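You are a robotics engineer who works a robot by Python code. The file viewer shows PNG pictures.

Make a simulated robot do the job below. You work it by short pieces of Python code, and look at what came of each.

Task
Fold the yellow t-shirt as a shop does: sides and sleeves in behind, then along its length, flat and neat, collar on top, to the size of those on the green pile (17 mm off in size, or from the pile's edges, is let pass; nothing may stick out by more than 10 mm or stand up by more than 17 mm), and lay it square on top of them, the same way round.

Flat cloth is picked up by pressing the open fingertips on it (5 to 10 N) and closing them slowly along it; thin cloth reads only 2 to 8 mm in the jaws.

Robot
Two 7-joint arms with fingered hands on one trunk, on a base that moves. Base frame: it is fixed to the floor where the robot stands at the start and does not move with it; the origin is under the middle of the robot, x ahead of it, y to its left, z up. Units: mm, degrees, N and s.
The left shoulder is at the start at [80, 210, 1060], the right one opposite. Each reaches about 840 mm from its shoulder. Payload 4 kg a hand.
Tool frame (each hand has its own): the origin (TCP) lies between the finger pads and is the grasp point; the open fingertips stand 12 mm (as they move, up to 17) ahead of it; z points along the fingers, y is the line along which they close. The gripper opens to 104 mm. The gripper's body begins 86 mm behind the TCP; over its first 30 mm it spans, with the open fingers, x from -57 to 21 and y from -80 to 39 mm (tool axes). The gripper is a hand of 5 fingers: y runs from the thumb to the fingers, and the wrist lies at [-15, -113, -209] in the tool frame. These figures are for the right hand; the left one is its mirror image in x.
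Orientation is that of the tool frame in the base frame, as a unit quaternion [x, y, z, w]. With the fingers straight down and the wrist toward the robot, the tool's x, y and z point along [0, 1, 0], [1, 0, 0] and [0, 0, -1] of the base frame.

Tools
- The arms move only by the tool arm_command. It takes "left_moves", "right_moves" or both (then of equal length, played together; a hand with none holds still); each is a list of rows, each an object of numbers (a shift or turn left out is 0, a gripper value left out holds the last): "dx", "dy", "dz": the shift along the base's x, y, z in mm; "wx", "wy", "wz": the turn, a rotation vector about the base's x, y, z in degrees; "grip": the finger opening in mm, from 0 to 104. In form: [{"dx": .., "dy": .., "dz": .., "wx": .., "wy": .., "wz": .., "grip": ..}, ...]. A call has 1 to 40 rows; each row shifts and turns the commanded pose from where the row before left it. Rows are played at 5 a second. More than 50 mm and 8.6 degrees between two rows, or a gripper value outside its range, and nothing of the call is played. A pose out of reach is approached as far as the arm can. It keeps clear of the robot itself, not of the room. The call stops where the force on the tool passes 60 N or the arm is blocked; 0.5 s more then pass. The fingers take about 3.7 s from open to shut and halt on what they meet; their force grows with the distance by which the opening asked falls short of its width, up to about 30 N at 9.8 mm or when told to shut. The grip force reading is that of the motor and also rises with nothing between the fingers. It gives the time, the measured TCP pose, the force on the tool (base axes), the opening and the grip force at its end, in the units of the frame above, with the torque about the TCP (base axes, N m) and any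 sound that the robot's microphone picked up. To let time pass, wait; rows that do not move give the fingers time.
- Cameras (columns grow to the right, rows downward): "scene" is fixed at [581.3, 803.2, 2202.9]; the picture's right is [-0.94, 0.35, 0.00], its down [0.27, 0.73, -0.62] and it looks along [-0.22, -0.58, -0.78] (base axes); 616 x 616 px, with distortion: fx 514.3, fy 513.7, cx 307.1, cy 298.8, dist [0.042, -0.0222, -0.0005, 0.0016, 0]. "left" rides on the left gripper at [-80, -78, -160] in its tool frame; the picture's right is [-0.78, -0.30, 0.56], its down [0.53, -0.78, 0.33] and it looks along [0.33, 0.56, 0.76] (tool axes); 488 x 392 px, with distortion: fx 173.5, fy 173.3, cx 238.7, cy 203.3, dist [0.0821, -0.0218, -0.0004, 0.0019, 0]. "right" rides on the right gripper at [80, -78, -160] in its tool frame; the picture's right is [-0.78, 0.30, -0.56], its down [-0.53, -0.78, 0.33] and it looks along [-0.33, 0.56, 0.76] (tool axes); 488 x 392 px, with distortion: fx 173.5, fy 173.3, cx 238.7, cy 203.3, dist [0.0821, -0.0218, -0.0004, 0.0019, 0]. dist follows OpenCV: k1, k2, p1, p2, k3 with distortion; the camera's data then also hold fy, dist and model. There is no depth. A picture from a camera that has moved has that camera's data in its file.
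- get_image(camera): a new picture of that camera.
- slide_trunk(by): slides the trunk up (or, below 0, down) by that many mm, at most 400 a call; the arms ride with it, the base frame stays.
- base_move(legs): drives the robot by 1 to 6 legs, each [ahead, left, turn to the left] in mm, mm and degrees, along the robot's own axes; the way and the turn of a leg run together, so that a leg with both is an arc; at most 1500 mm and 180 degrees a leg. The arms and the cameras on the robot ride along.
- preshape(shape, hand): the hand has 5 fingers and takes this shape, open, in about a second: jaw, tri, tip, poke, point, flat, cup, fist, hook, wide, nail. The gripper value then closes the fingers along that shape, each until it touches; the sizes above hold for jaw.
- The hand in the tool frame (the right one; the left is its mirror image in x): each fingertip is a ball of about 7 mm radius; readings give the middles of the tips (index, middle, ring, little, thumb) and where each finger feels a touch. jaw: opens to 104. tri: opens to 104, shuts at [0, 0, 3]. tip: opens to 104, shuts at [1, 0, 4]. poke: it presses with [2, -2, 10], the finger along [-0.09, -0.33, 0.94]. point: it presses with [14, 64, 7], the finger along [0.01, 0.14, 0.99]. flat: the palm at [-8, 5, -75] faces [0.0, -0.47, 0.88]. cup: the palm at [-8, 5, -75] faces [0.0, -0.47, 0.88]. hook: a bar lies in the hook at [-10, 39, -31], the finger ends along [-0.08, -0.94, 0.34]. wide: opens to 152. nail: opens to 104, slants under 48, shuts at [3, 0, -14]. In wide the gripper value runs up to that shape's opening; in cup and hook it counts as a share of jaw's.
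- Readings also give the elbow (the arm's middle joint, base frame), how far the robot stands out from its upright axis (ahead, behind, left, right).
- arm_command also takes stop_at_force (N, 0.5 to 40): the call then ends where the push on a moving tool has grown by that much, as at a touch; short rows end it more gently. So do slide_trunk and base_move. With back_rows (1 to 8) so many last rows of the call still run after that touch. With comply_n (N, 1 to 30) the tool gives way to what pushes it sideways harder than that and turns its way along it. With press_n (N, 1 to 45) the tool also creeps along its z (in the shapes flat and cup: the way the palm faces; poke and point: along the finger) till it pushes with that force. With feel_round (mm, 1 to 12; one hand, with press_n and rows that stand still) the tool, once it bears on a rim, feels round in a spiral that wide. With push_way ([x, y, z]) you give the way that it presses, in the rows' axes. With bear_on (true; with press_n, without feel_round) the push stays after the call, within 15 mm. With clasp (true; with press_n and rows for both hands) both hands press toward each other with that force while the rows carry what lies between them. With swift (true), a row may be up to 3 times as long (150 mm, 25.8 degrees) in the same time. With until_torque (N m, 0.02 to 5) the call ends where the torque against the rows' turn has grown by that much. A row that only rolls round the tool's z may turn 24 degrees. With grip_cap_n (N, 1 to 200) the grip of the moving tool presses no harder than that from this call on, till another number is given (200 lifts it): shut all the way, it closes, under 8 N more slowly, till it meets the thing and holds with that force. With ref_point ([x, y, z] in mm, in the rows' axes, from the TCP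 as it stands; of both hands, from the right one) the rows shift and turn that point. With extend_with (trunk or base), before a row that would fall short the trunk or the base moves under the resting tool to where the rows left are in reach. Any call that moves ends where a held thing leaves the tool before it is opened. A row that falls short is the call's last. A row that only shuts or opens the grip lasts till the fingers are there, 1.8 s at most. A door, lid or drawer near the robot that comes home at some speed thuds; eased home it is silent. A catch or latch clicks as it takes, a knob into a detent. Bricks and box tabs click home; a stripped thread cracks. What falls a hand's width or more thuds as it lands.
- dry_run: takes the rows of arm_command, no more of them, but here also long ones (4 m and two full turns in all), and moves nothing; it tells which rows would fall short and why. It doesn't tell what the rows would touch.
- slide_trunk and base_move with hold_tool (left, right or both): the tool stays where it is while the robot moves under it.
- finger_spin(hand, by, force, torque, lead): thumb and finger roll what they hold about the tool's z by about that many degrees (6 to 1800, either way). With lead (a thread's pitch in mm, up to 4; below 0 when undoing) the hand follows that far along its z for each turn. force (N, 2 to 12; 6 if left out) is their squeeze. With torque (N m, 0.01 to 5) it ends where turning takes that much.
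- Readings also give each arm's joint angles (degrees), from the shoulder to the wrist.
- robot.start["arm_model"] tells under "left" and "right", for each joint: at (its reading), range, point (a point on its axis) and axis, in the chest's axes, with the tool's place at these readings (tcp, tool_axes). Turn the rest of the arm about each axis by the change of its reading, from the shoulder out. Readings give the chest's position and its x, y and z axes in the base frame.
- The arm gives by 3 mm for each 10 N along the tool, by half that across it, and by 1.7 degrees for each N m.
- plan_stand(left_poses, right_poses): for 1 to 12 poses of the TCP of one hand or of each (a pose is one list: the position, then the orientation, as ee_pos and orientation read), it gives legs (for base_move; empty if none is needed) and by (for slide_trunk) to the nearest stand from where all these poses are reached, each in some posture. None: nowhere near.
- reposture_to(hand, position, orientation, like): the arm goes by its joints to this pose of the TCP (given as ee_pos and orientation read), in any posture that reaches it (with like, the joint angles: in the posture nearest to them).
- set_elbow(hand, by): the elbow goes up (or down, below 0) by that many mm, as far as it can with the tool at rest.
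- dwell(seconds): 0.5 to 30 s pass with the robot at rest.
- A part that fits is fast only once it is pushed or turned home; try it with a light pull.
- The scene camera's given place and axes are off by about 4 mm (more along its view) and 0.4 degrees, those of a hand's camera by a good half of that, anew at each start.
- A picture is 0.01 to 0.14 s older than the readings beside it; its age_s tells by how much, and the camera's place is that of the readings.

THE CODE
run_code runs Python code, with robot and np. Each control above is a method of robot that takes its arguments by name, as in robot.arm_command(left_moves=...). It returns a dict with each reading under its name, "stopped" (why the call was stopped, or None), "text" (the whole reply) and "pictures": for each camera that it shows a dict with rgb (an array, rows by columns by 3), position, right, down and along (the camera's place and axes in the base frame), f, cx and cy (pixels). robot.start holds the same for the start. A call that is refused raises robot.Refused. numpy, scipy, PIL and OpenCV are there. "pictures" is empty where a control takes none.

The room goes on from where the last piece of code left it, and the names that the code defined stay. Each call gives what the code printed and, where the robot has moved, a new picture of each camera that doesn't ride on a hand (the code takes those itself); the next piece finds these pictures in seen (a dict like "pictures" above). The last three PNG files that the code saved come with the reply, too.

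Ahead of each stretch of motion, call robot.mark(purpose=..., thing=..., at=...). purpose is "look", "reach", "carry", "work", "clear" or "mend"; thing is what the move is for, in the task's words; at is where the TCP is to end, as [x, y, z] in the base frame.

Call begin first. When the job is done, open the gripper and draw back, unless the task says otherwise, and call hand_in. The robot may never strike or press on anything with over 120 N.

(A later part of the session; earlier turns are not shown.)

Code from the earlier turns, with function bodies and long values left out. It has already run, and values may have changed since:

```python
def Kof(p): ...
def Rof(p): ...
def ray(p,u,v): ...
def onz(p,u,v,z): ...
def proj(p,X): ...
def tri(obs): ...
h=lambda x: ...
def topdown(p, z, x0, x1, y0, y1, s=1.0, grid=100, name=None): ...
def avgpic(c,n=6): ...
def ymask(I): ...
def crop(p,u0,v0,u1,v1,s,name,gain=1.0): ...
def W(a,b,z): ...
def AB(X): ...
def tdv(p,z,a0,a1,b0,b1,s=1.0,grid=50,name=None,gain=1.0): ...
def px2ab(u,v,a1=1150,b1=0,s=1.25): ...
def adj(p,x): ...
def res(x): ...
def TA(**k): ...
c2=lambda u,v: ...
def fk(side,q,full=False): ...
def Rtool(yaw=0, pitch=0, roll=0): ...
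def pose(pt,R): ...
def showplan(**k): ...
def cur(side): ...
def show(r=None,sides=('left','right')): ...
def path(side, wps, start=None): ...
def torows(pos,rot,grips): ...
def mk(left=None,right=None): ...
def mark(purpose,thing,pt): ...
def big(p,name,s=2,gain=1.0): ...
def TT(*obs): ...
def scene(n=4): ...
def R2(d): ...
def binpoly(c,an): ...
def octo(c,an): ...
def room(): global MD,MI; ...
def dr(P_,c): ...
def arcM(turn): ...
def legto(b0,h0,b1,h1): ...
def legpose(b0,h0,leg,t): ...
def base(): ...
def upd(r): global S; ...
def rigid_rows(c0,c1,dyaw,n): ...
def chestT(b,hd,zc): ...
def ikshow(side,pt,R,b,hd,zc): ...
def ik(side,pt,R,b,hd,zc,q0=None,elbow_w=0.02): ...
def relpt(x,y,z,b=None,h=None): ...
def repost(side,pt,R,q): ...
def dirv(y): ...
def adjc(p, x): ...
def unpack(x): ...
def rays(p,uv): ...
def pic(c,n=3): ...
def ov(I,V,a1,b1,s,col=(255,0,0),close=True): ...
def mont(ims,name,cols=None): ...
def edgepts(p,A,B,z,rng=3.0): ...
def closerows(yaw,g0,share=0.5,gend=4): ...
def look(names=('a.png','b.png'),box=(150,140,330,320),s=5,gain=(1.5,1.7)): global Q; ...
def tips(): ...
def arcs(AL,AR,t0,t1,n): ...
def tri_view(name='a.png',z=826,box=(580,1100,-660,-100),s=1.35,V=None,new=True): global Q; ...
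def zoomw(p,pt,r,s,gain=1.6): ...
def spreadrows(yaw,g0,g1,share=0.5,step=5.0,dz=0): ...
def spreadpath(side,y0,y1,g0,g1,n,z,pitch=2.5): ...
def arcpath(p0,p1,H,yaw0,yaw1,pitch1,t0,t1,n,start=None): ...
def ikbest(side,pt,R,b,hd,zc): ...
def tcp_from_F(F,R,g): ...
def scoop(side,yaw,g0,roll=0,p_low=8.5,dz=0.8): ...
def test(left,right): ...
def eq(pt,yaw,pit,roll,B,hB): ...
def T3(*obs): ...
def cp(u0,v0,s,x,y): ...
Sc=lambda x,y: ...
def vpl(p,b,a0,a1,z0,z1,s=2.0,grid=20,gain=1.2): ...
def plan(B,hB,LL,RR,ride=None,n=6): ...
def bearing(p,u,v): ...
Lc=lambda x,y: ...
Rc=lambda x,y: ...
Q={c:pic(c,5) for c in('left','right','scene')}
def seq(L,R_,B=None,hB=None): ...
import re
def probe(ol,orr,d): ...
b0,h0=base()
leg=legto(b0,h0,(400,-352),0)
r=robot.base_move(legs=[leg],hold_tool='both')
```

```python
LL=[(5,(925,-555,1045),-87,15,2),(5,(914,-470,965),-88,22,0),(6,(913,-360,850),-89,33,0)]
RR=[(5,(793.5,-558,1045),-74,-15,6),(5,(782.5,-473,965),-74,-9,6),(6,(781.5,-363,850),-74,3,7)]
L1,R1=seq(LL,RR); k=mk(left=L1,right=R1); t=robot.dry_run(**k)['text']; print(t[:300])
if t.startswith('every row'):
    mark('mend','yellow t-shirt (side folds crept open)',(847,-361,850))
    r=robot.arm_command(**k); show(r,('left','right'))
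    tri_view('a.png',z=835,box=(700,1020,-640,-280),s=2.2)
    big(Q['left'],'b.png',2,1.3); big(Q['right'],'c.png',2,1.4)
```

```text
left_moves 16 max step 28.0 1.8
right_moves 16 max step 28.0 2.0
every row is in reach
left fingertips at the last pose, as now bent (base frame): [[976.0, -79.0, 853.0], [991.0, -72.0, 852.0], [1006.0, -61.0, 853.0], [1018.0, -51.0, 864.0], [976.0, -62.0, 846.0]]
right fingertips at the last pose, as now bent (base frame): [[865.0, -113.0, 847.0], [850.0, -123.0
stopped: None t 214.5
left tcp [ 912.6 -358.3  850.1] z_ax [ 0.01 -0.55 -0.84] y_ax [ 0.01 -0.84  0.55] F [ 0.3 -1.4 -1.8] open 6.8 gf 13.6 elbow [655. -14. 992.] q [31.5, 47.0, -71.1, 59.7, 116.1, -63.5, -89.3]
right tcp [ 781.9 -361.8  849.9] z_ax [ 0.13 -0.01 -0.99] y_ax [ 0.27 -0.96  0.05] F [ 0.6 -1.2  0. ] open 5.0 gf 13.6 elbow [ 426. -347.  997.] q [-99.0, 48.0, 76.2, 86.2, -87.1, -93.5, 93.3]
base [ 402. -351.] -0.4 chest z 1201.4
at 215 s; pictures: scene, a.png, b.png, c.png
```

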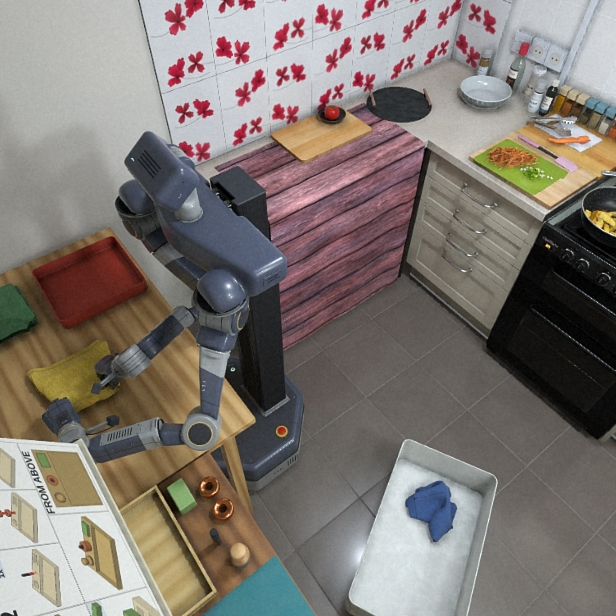

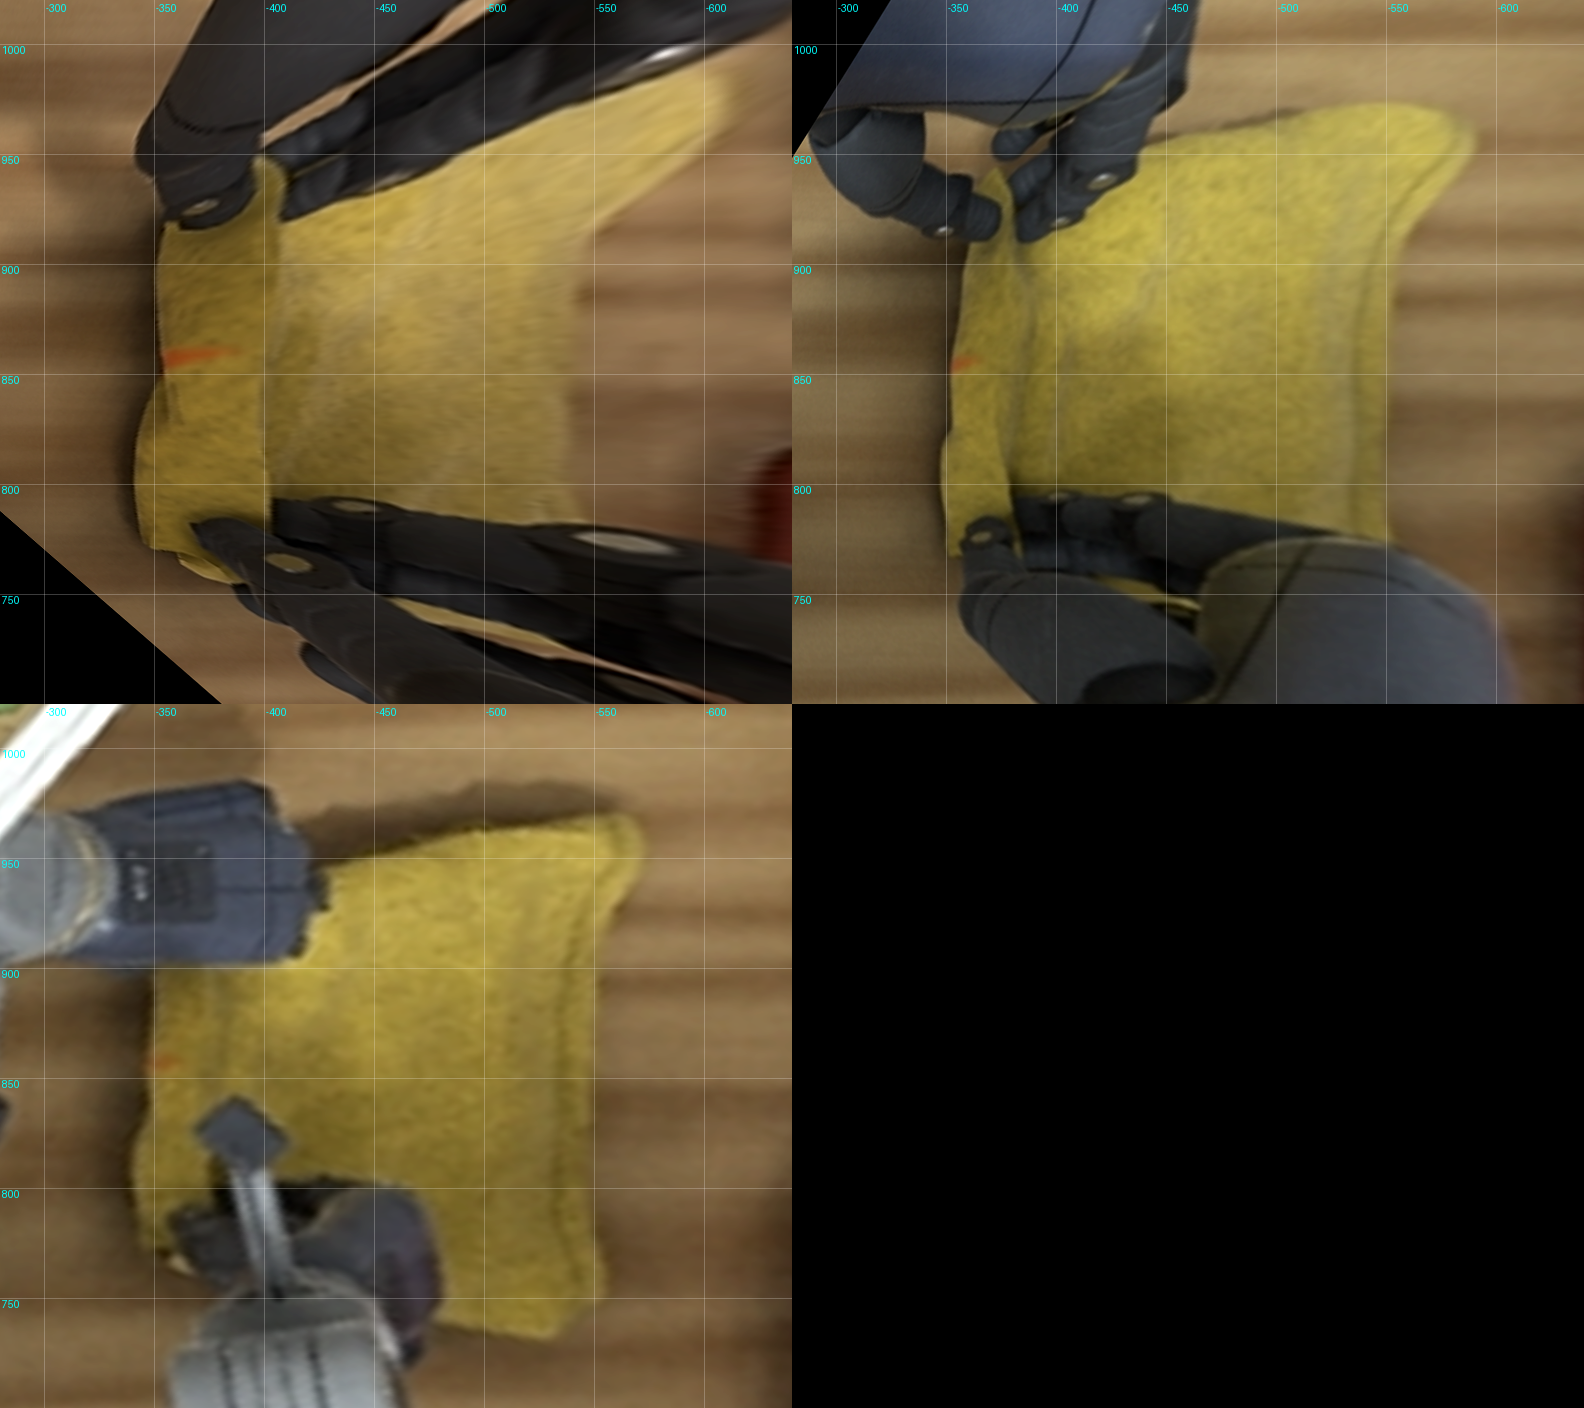

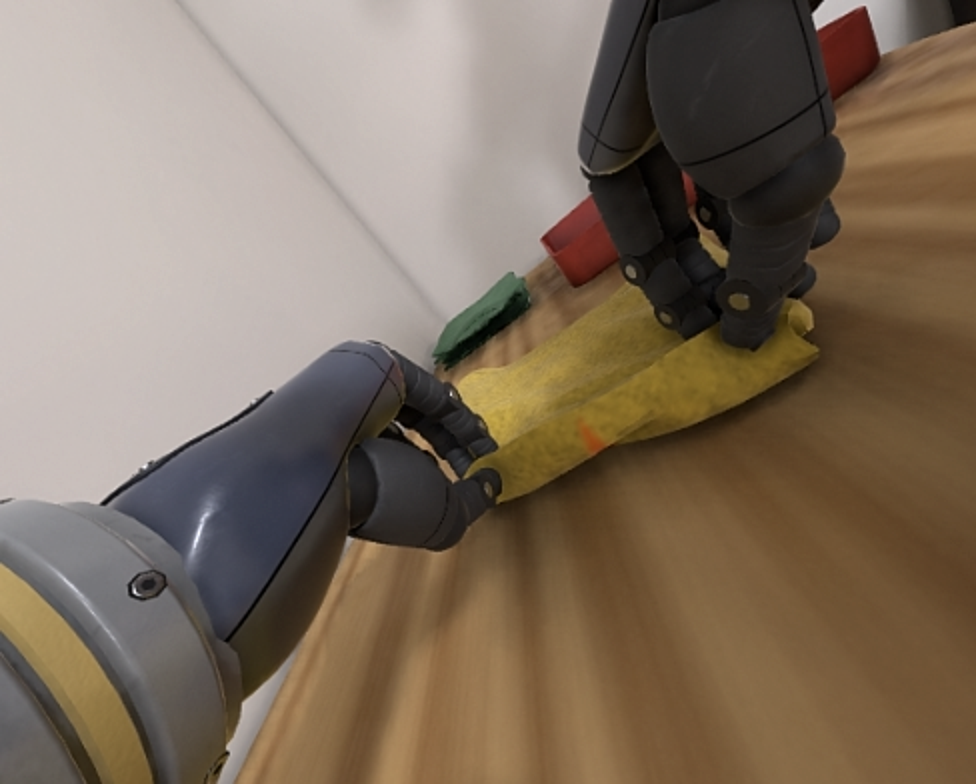

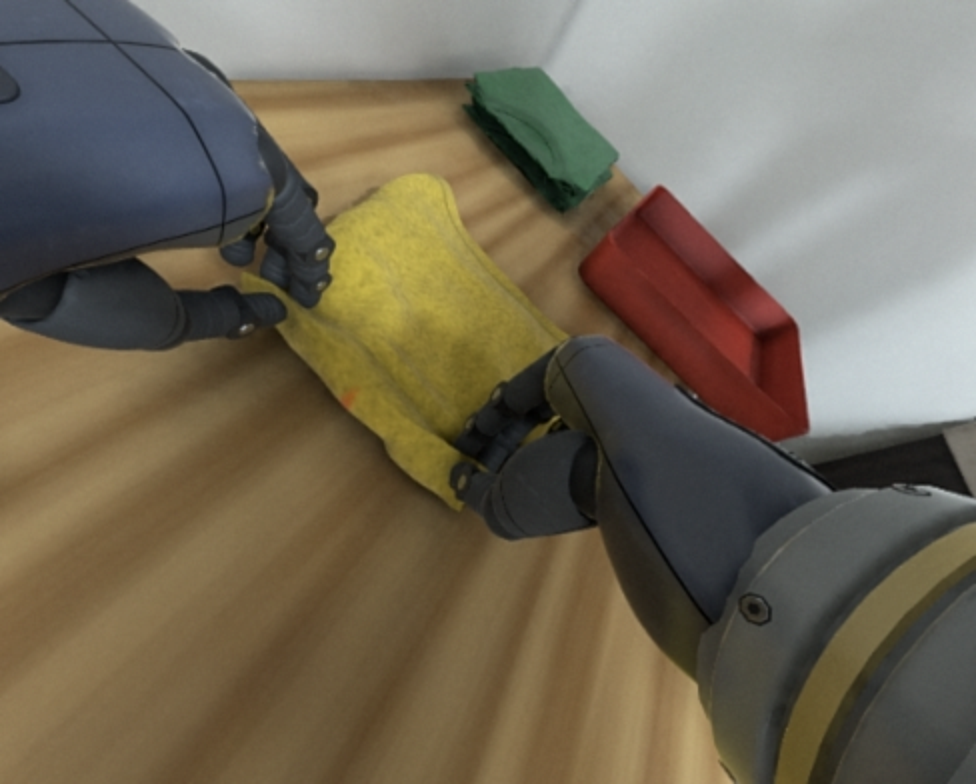

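```python
mark('clear','yellow t-shirt',(880,-470,950))
pl,_=cur('left'); pr,_=cur('right')
L=[(3,pl+[0,8,0],None,26),(1,pl+[0,9,2],None,None),(3,(908,-362,905),Rtool(-89,28,0),40),(6,(880,-470,955),Rtool(-89,18,0),None)]
R_=[(3,pr+[-2,8,0],None,26),(1,pr+[-2,9,2],None,None),(3,(770,-365,910),Rtool(-72,-3,7),40),(6,(690,-470,975),Rtool(-40,-5,5),None)]
k=mk(left=L,right=R_); t=robot.dry_run(**k)['text']; print(t[:300])
if t.startswith('every row'):
    r=robot.arm_command(**k); show(r,('left','right'))
    tri_view('a.png',z=838,box=(690,1010,-630,-290),s=2.2)
    big(Q['left'],'b.png',2,1.3); big(Q['right'],'c.png',2,1.4)
```

```text
left_moves 13 max step 27.0 1.7
right_moves 13 max step 32.3 5.4
every row is in reach
left fingertips at the last pose, as now bent (base frame): [[979.0, -195.0, 954.0], [994.0, -189.0, 954.0], [1009.0, -178.0, 956.0], [1022.0, -171.0, 968.0], [979.0, -178.0, 952.0]]
right fingertips at the last pose, as now bent (base frame): [[812.0, -237.0, 971.0], [804.0, -
stopped: None t 217.7
left tcp [ 880.2 -470.2  954.8] z_ax [ 0.   -0.31 -0.95] y_ax [ 0.02 -0.95  0.31] F [ 0.6  0.5 -3. ] open 37.8 gf 0.1 elbow [ 739.  -40. 1086.] q [17.6, 67.9, -79.0, 76.7, 101.1, -50.4, -44.5]
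right tcp [ 690.  -470.3  975.3] z_ax [-0.01  0.12 -0.99] y_ax [ 0.77 -0.63 -0.08] F [-0.8 -0.5 -0.6] open 39.2 gf 0.1 elbow [ 415. -410.  950.] q [-107.0, 34.6, 65.5, 139.8, -71.7, -111.1, 28.4]
base [ 402. -351.] -0.4 chest z 1201.8
at 218 s; pictures: scene, a.png, b.png, c.png
```

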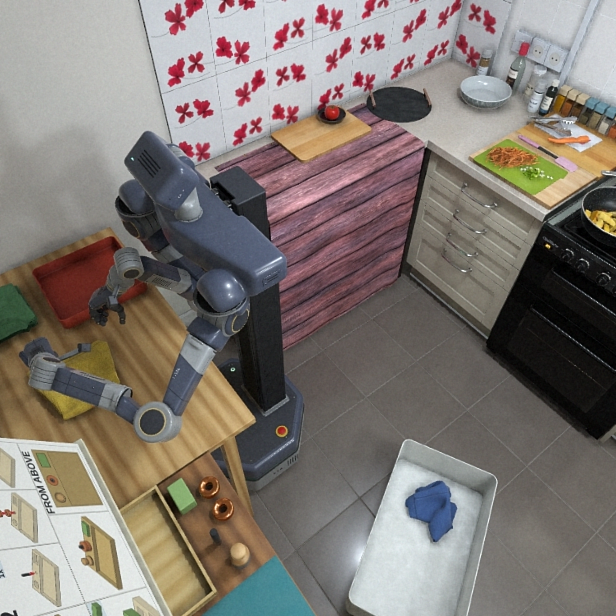

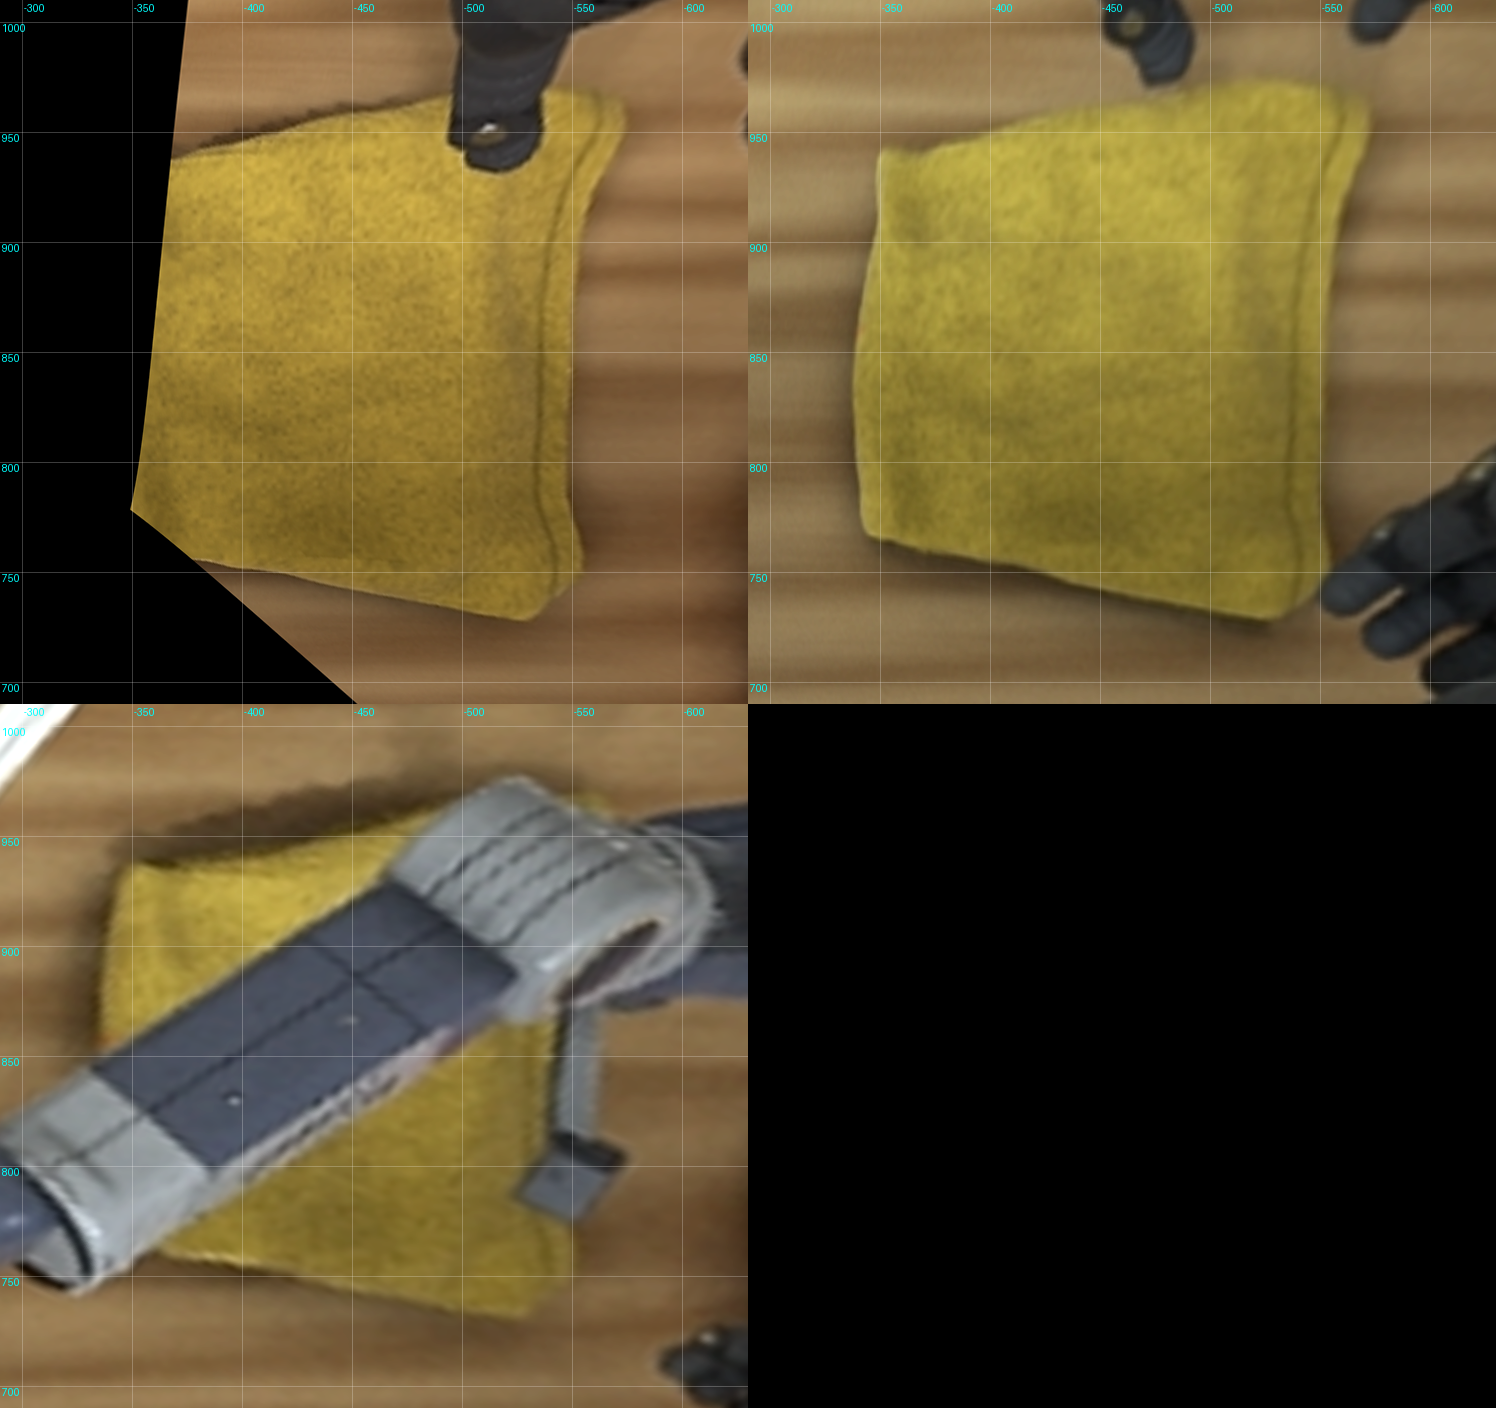

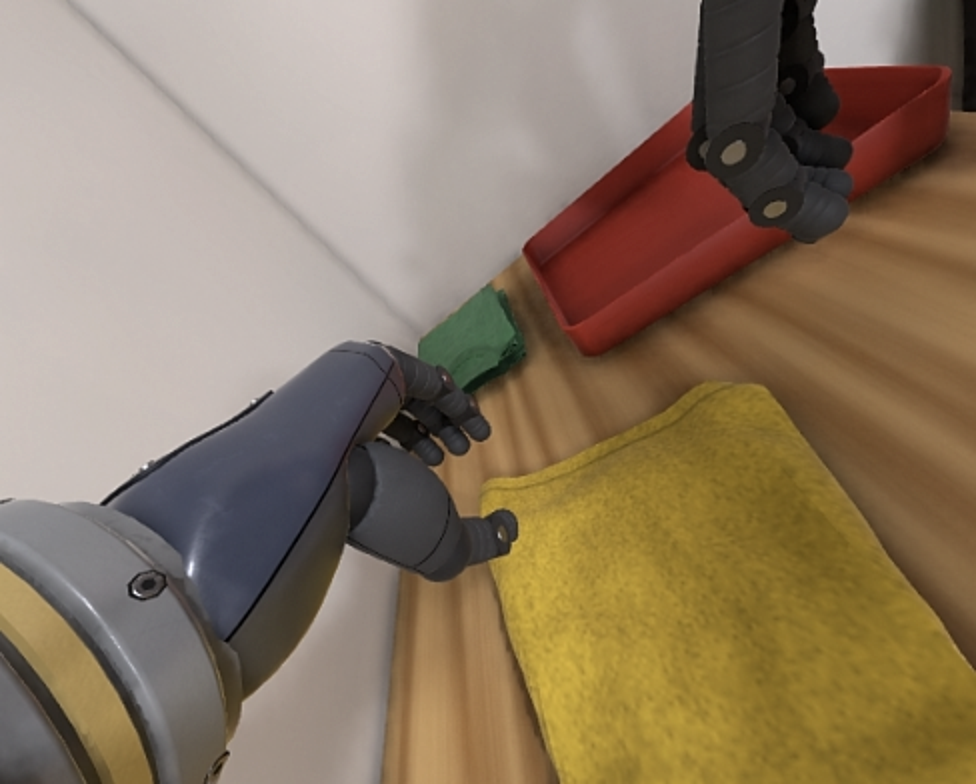

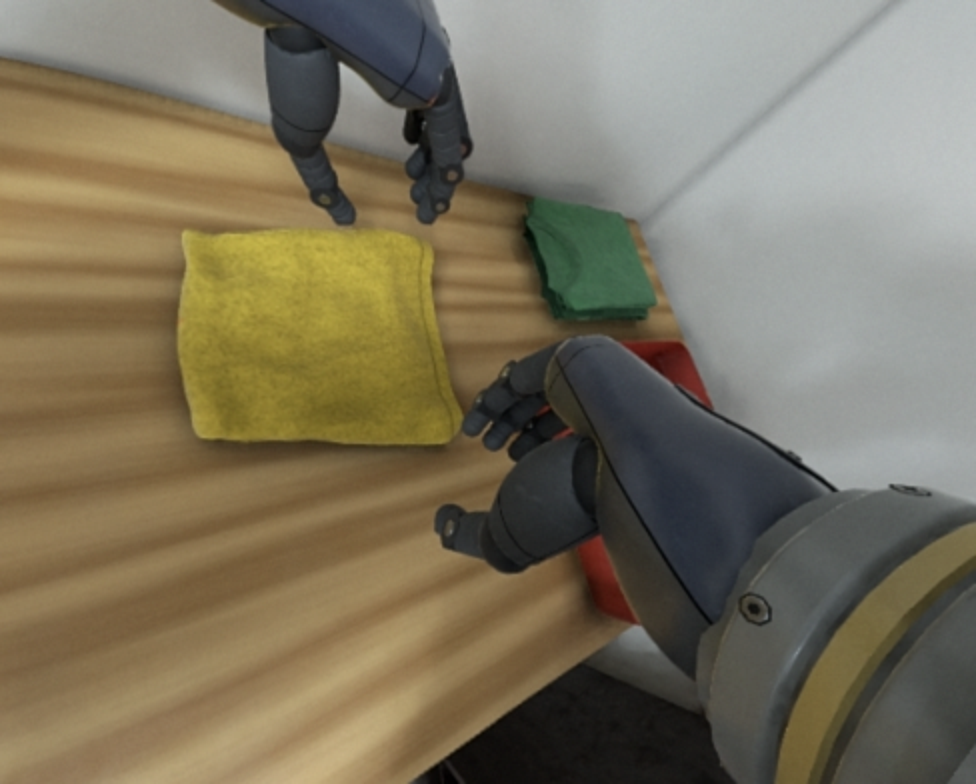

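```python
def tcp_from_T(T,R,g): return np.array(T,float)-AB(R@np.array([0,-(g/2+7.3),2.2]))
def scoopT(side,yaw,g0,roll=0,p_low=0,dz=0.8,p_end=25):
    p0,R0=cur(side); T=p0+AB(R0@np.array([0,-(g0/2+7.3),2.2]))+[0,0,dz]; w=[]
    seqs=[(p_low,g0,None)]
    g=g0
    while g-18>9: g-=7; seqs.append((p_low,g,g))
    D=p_end-p_low
    seqs+=[(p_low,18,18),(p_low+0.03*D,18,None),(p_low+.2*D,18,None),(p_low+.38*D,14,14),(p_low+.56*D,14,None),(p_low+.74*D,10,10),(p_low+.88*D,10,None),(p_end,7,0),(p_end,7,None),(p_end,7,None),(p_end,7,None)]
    for pit,g,send in seqs:
        R=Rtool(yaw,pit,roll); w.append((1,tcp_from_T(T,R,g),R,send))
    return w
Rg=Rtool(-90,2,0); pg=tcp_from_T((848,-525,837),Rg,30); print(pg)
mark('reach','hem of the yellow t-shirt',pg)
k=mk(left=[(4,(855,-535,900),Rtool(-90,7,0),30),(3,pg+[0,0,24],Rg,None)]); print(robot.dry_run(**k)['text'][:120])
r=robot.arm_command(**k); upd(r)
r=robot.arm_command(left_moves=[dict(dz=-3)]*10,stop_at_force=5); show(r,('left',)); tips()
look(box=(170,170,320,310),s=6); crop(Q['right'],150,110,280,240,7,'b.png',1.4)
```

```text
[ 848.         -547.20963655  839.9769186 ]
left_moves 7 max step 27.5 2.8
every row is in reach
left fingertips at the last pose, as now bent (base frame): [[976.0, -292.0, 861.0], [992.0, -287.
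stopped: None t 221.9
left tcp [ 848.  -547.4  835.2] z_ax [ 0.   -0.03 -1.  ] y_ax [-0.   -1.    0.03] F [-1.   1.3  0.9] open 29.2 gf 0.1 elbow [ 760. -148. 1090.] q [-5.2, 68.2, -89.5, 59.3, 91.7, -44.8, -34.0]
base [ 402. -351.] -0.4 chest z 1201.2
left [[-6.5, 22.1, 4.4], [10.9, 21.9, 3.3], [28.5, 22.7, 0.2], [41.6, 25.0, -12.3], [0.0, -22.7, 3.9]] None
right [[5.9, 27.0, 4.3], [-10.9, 26.8, 3.9], [-26.5, 28.1, 0.1], [-42.5, 29.2, -11.9], [-0.2, -28.0, 2.9]] None
at 222 s; pictures: scene, a.png, b.png
```

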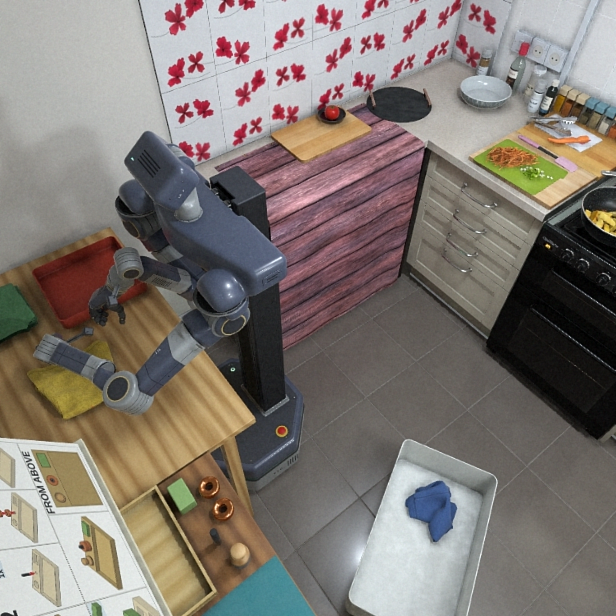

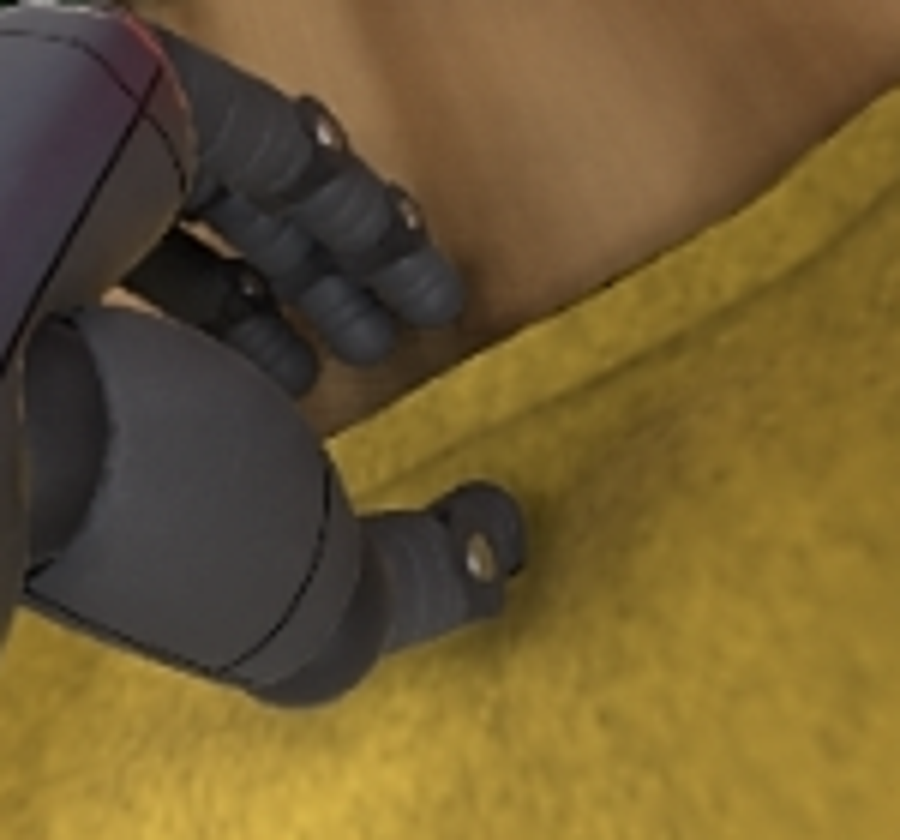

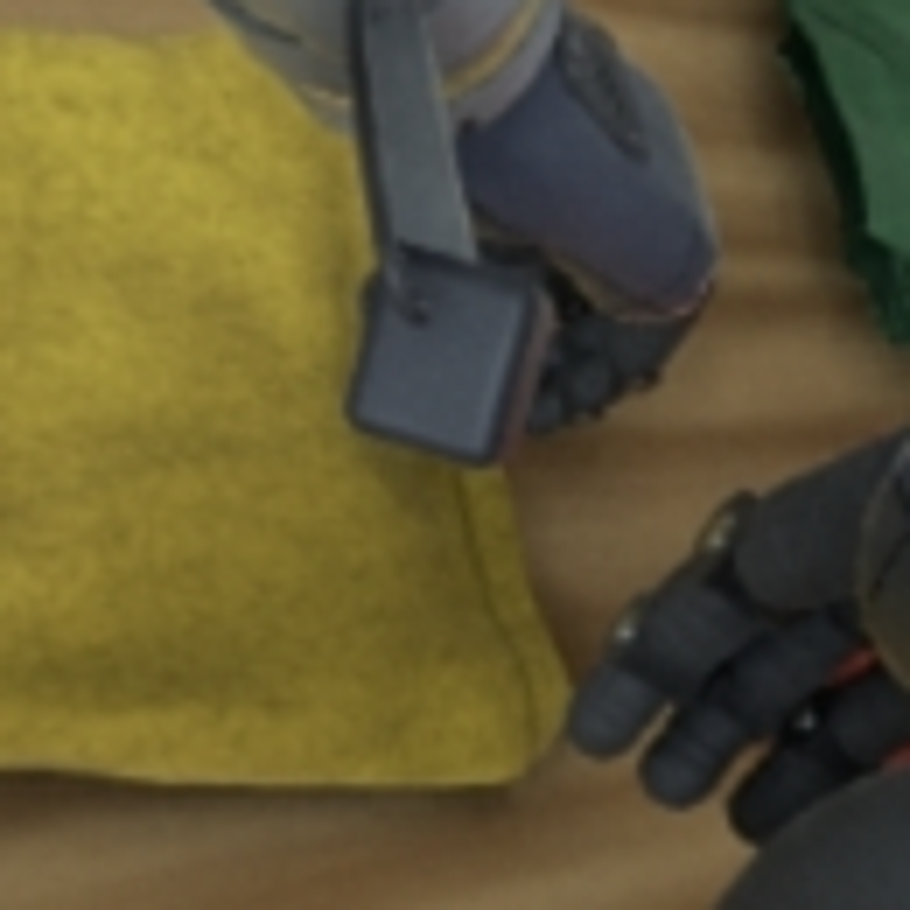

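```python
for c in Q: print(c,np.round(AB(np.array(Q[c]['position'])),0))
mont([tdv(Q['left'],830,740,920,-600,-490,4,grid=10,gain=1.6),tdv(Q['right'],830,740,920,-600,-490,4,grid=10,gain=1.5)],'a.png',2)
```

```text
left [ 769. -469.  991.]
right [ 682. -385. 1149.]
at 222 s; pictures: a.png
```

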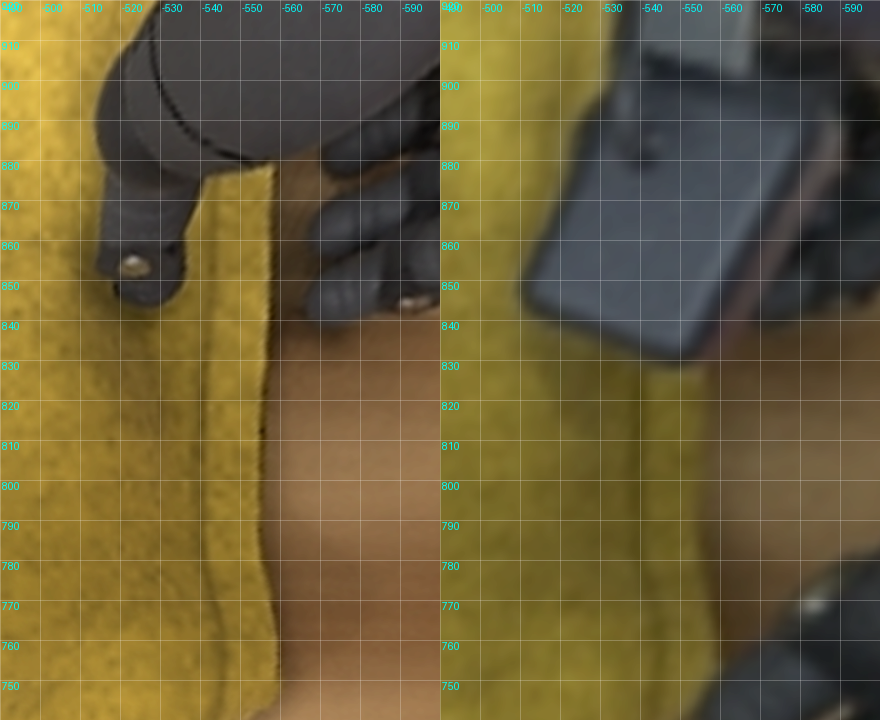

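```python
w=scoopT('left',-90,29.5,p_low=2,dz=0.3,p_end=22)
p_e=w[-1][1]
w+=[(3,p_e+[0,14,45],Rtool(-90,18,0),None)]
mark('mend','hem of the yellow t-shirt (open the cross fold)',w[-1][1])
r=robot.arm_command(**mk(left=w),grip_cap_n=14); show(r,('left',))
look(box=None)
```

```text
left_moves 16 max step 24.4 3.6
stopped: stopped in row 16 (left hand): the held thing left the tool; the commanded pose is now the measured one t 225.5
left tcp [ 847.6 -520.8  881.1] z_ax [-0.   -0.31 -0.95] y_ax [ 0.01 -0.95  0.31] F [ 0.1 -1.7 -2.5] open 0.0 gf 7.6 elbow [ 736.  -75. 1056.] q [10.5, 61.6, -85.0, 72.9, 96.9, -40.2, -45.1]
base [ 402. -351.] -0.4 chest z 1200.7
at 225 s; pictures: scene, a.png, b.png
```

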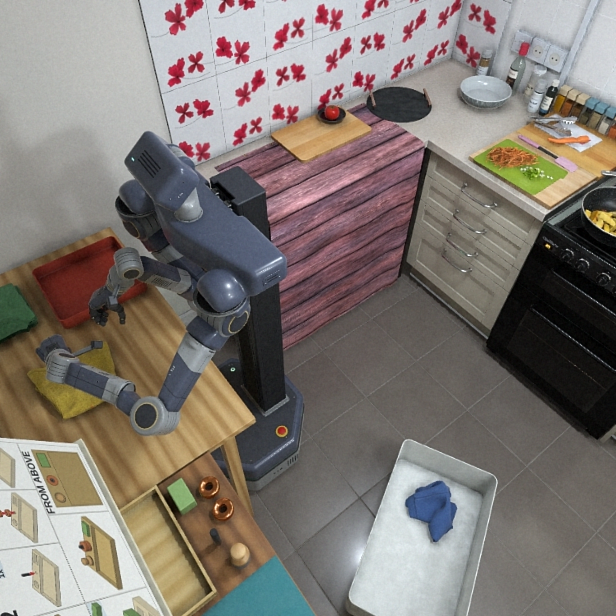

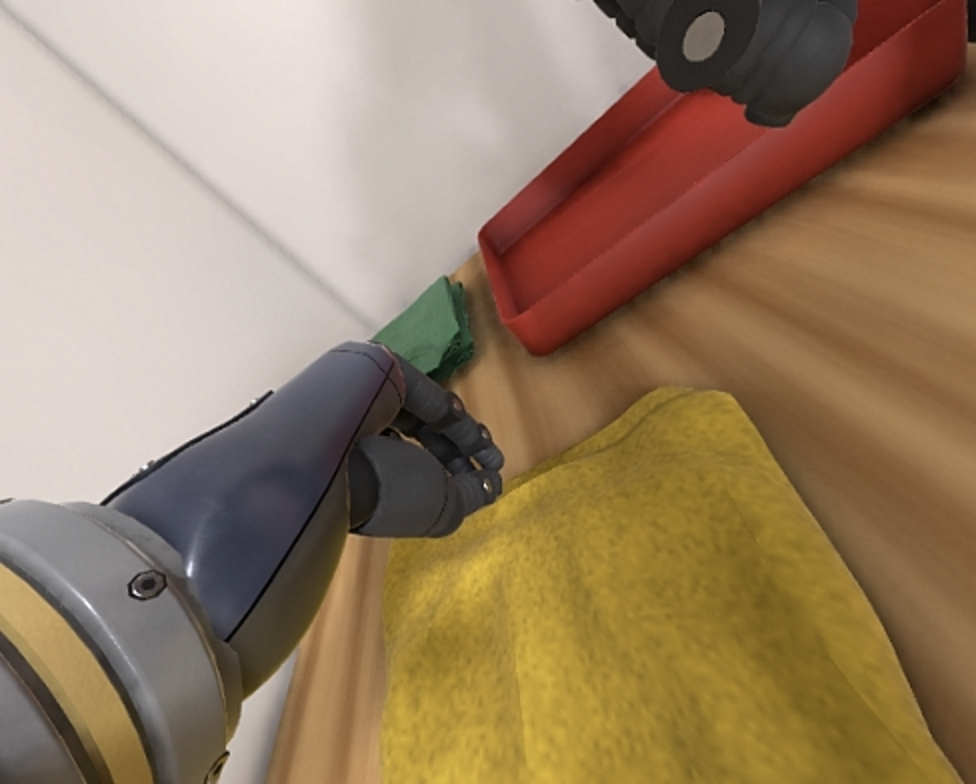

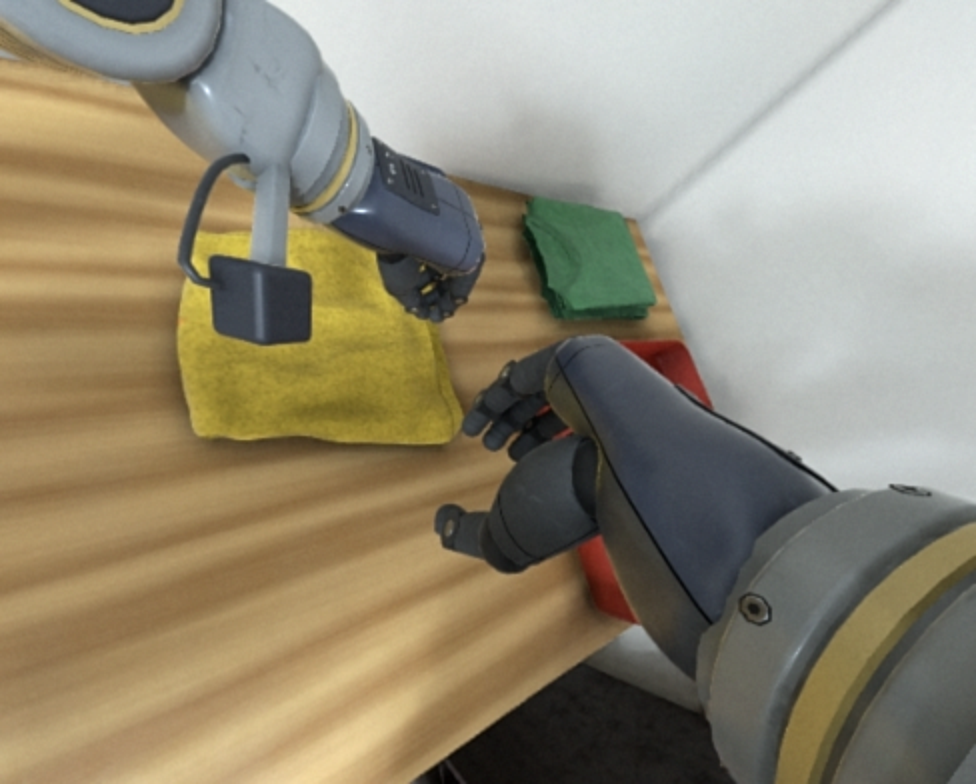

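```python
tri_view('a.png',z=832,box=(710,990,-610,-400),s=3.2)
crop(Q['left'],180,170,420,330,5,'b.png',1.6)
```

```text
at 225 s; pictures: a.png, b.png
```

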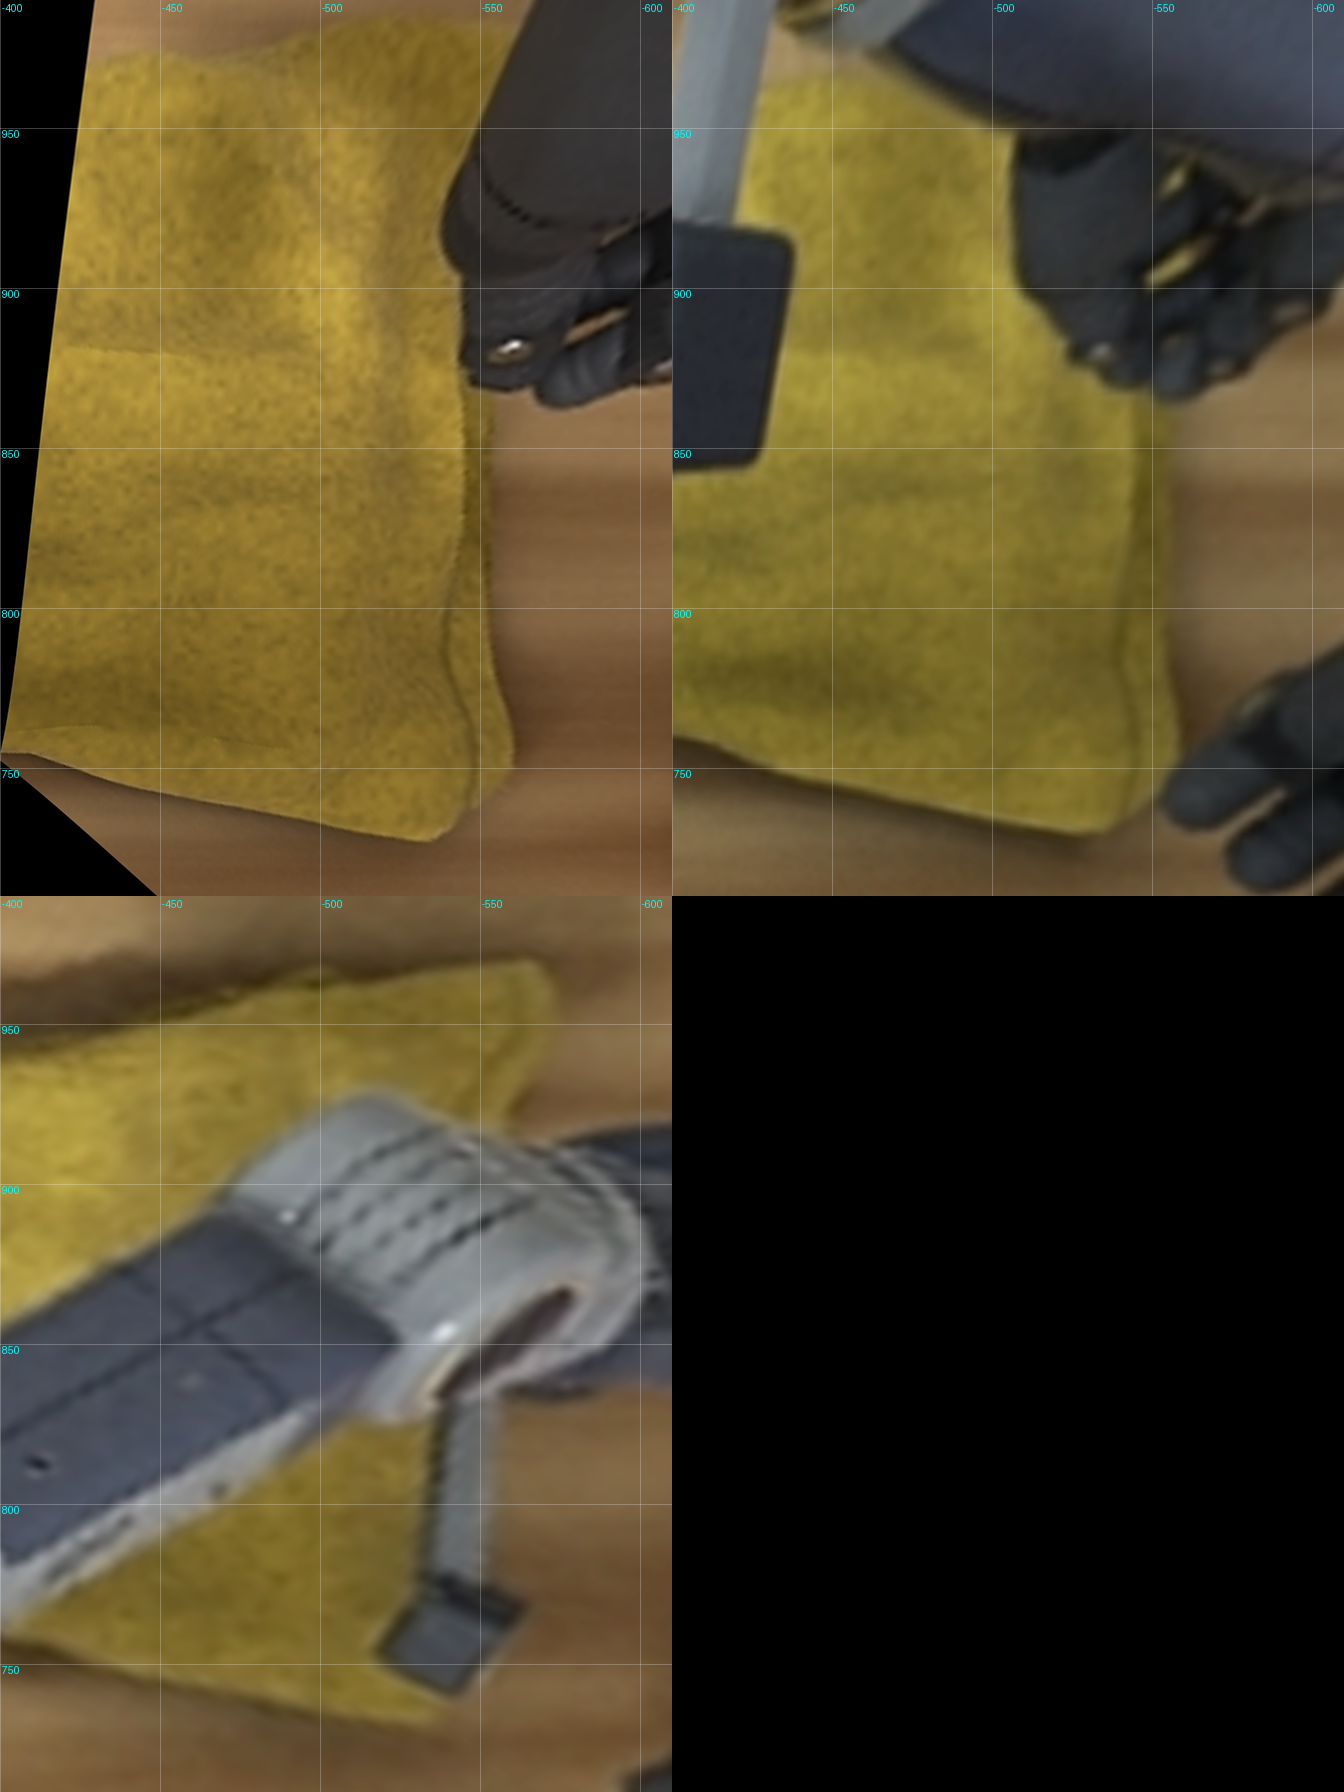

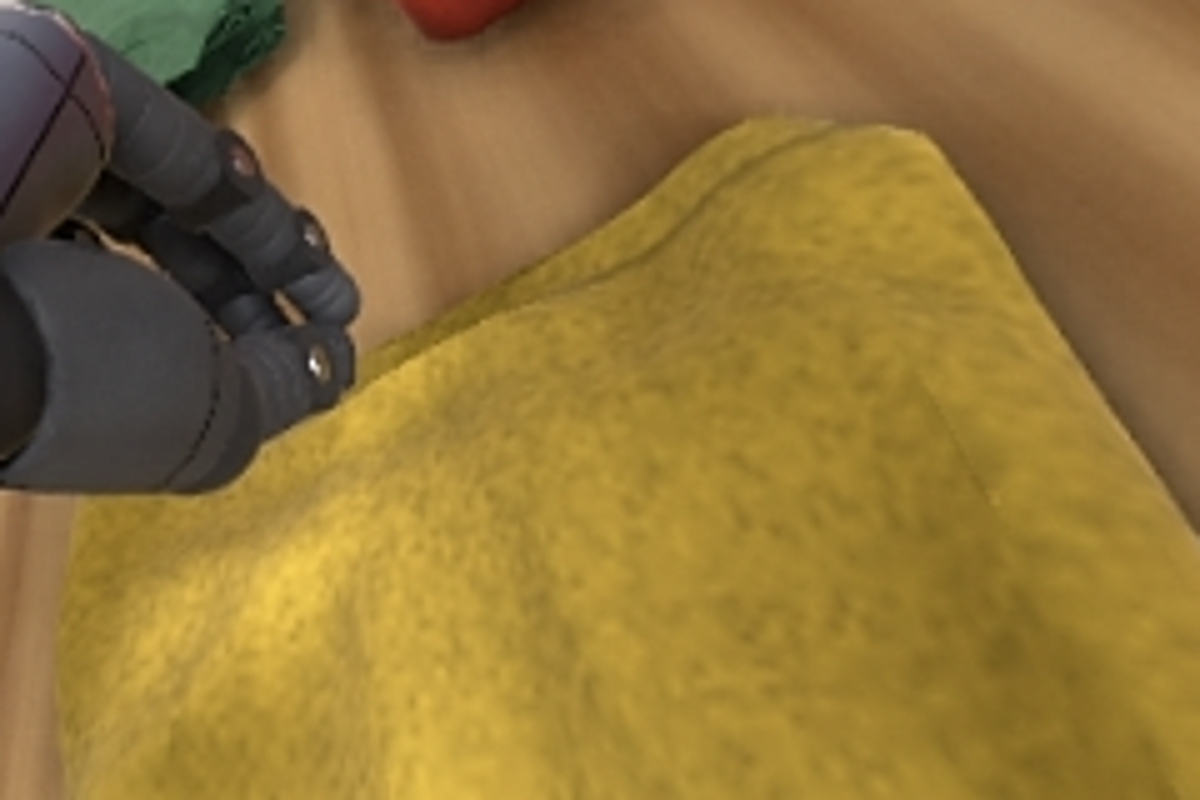

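```python
Rg=Rtool(-90,0,0)
mark('reach','hem of the yellow t-shirt',(848,-540,835))
k=mk(left=[(4,(848,-534,872),Rtool(-90,6,0),36),(3,(848,-540,850),Rg,None),(1,None,None,None)])
r=robot.arm_command(**k); upd(r)
r=robot.arm_command(left_moves=[dict(dz=-3)]*7,stop_at_force=5); show(r,('left',))
r=robot.arm_command(left_moves=closerows(-90,36,share=-0.5),press_n=6,grip_cap_n=14); show(r,('left',)); tips()
look(box=(170,170,320,310),s=6); crop(Q['right'],150,110,280,240,7,'b.png',1.4)
```

```text
left_moves 8 max step 10.1 3.0
stopped: stopped in row 7 (left hand): the force on the tool changed by as much as was asked; the commanded pose now lies on the row's line, as far along as the tool got t 229.9
left tcp [ 848.  -539.4  835.2] z_ax [ 0.  0. -1.] y_ax [-0. -1. -0.] F [0.  0.  1.1] open 34.2 gf 0.1 elbow [ 762. -146. 1094.] q [-4.9, 69.1, -90.2, 59.9, 90.9, -46.5, -32.4]
base [ 402. -351.] -0.4 chest z 1200.8
stopped: None t 232.8
left tcp [ 848.  -523.3  834.5] z_ax [ 0. -0. -1.] y_ax [-0. -1.  0.] F [-0.3 -0.4  5.6] open 0.0 gf 14.2 elbow [ 760. -130. 1091.] q [-1.6, 68.4, -90.5, 62.8, 89.9, -46.8, -32.7]
base [ 402. -351.] -0.4 chest z 1200.8
left [[-9.2, 3.0, 3.9], [10.7, 1.8, 3.9], [28.1, -0.1, -0.4], [43.3, 2.4, -13.2], [0.4, -9.8, 3.0]] None
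right [[5.9, 27.0, 4.3], [-10.9, 26.8, 3.9], [-26.5, 28.1, 0.1], [-42.5, 29.2, -11.9], [-0.2, -28.0, 2.9]] None
at 233 s; pictures: scene, a.png, b.png
```

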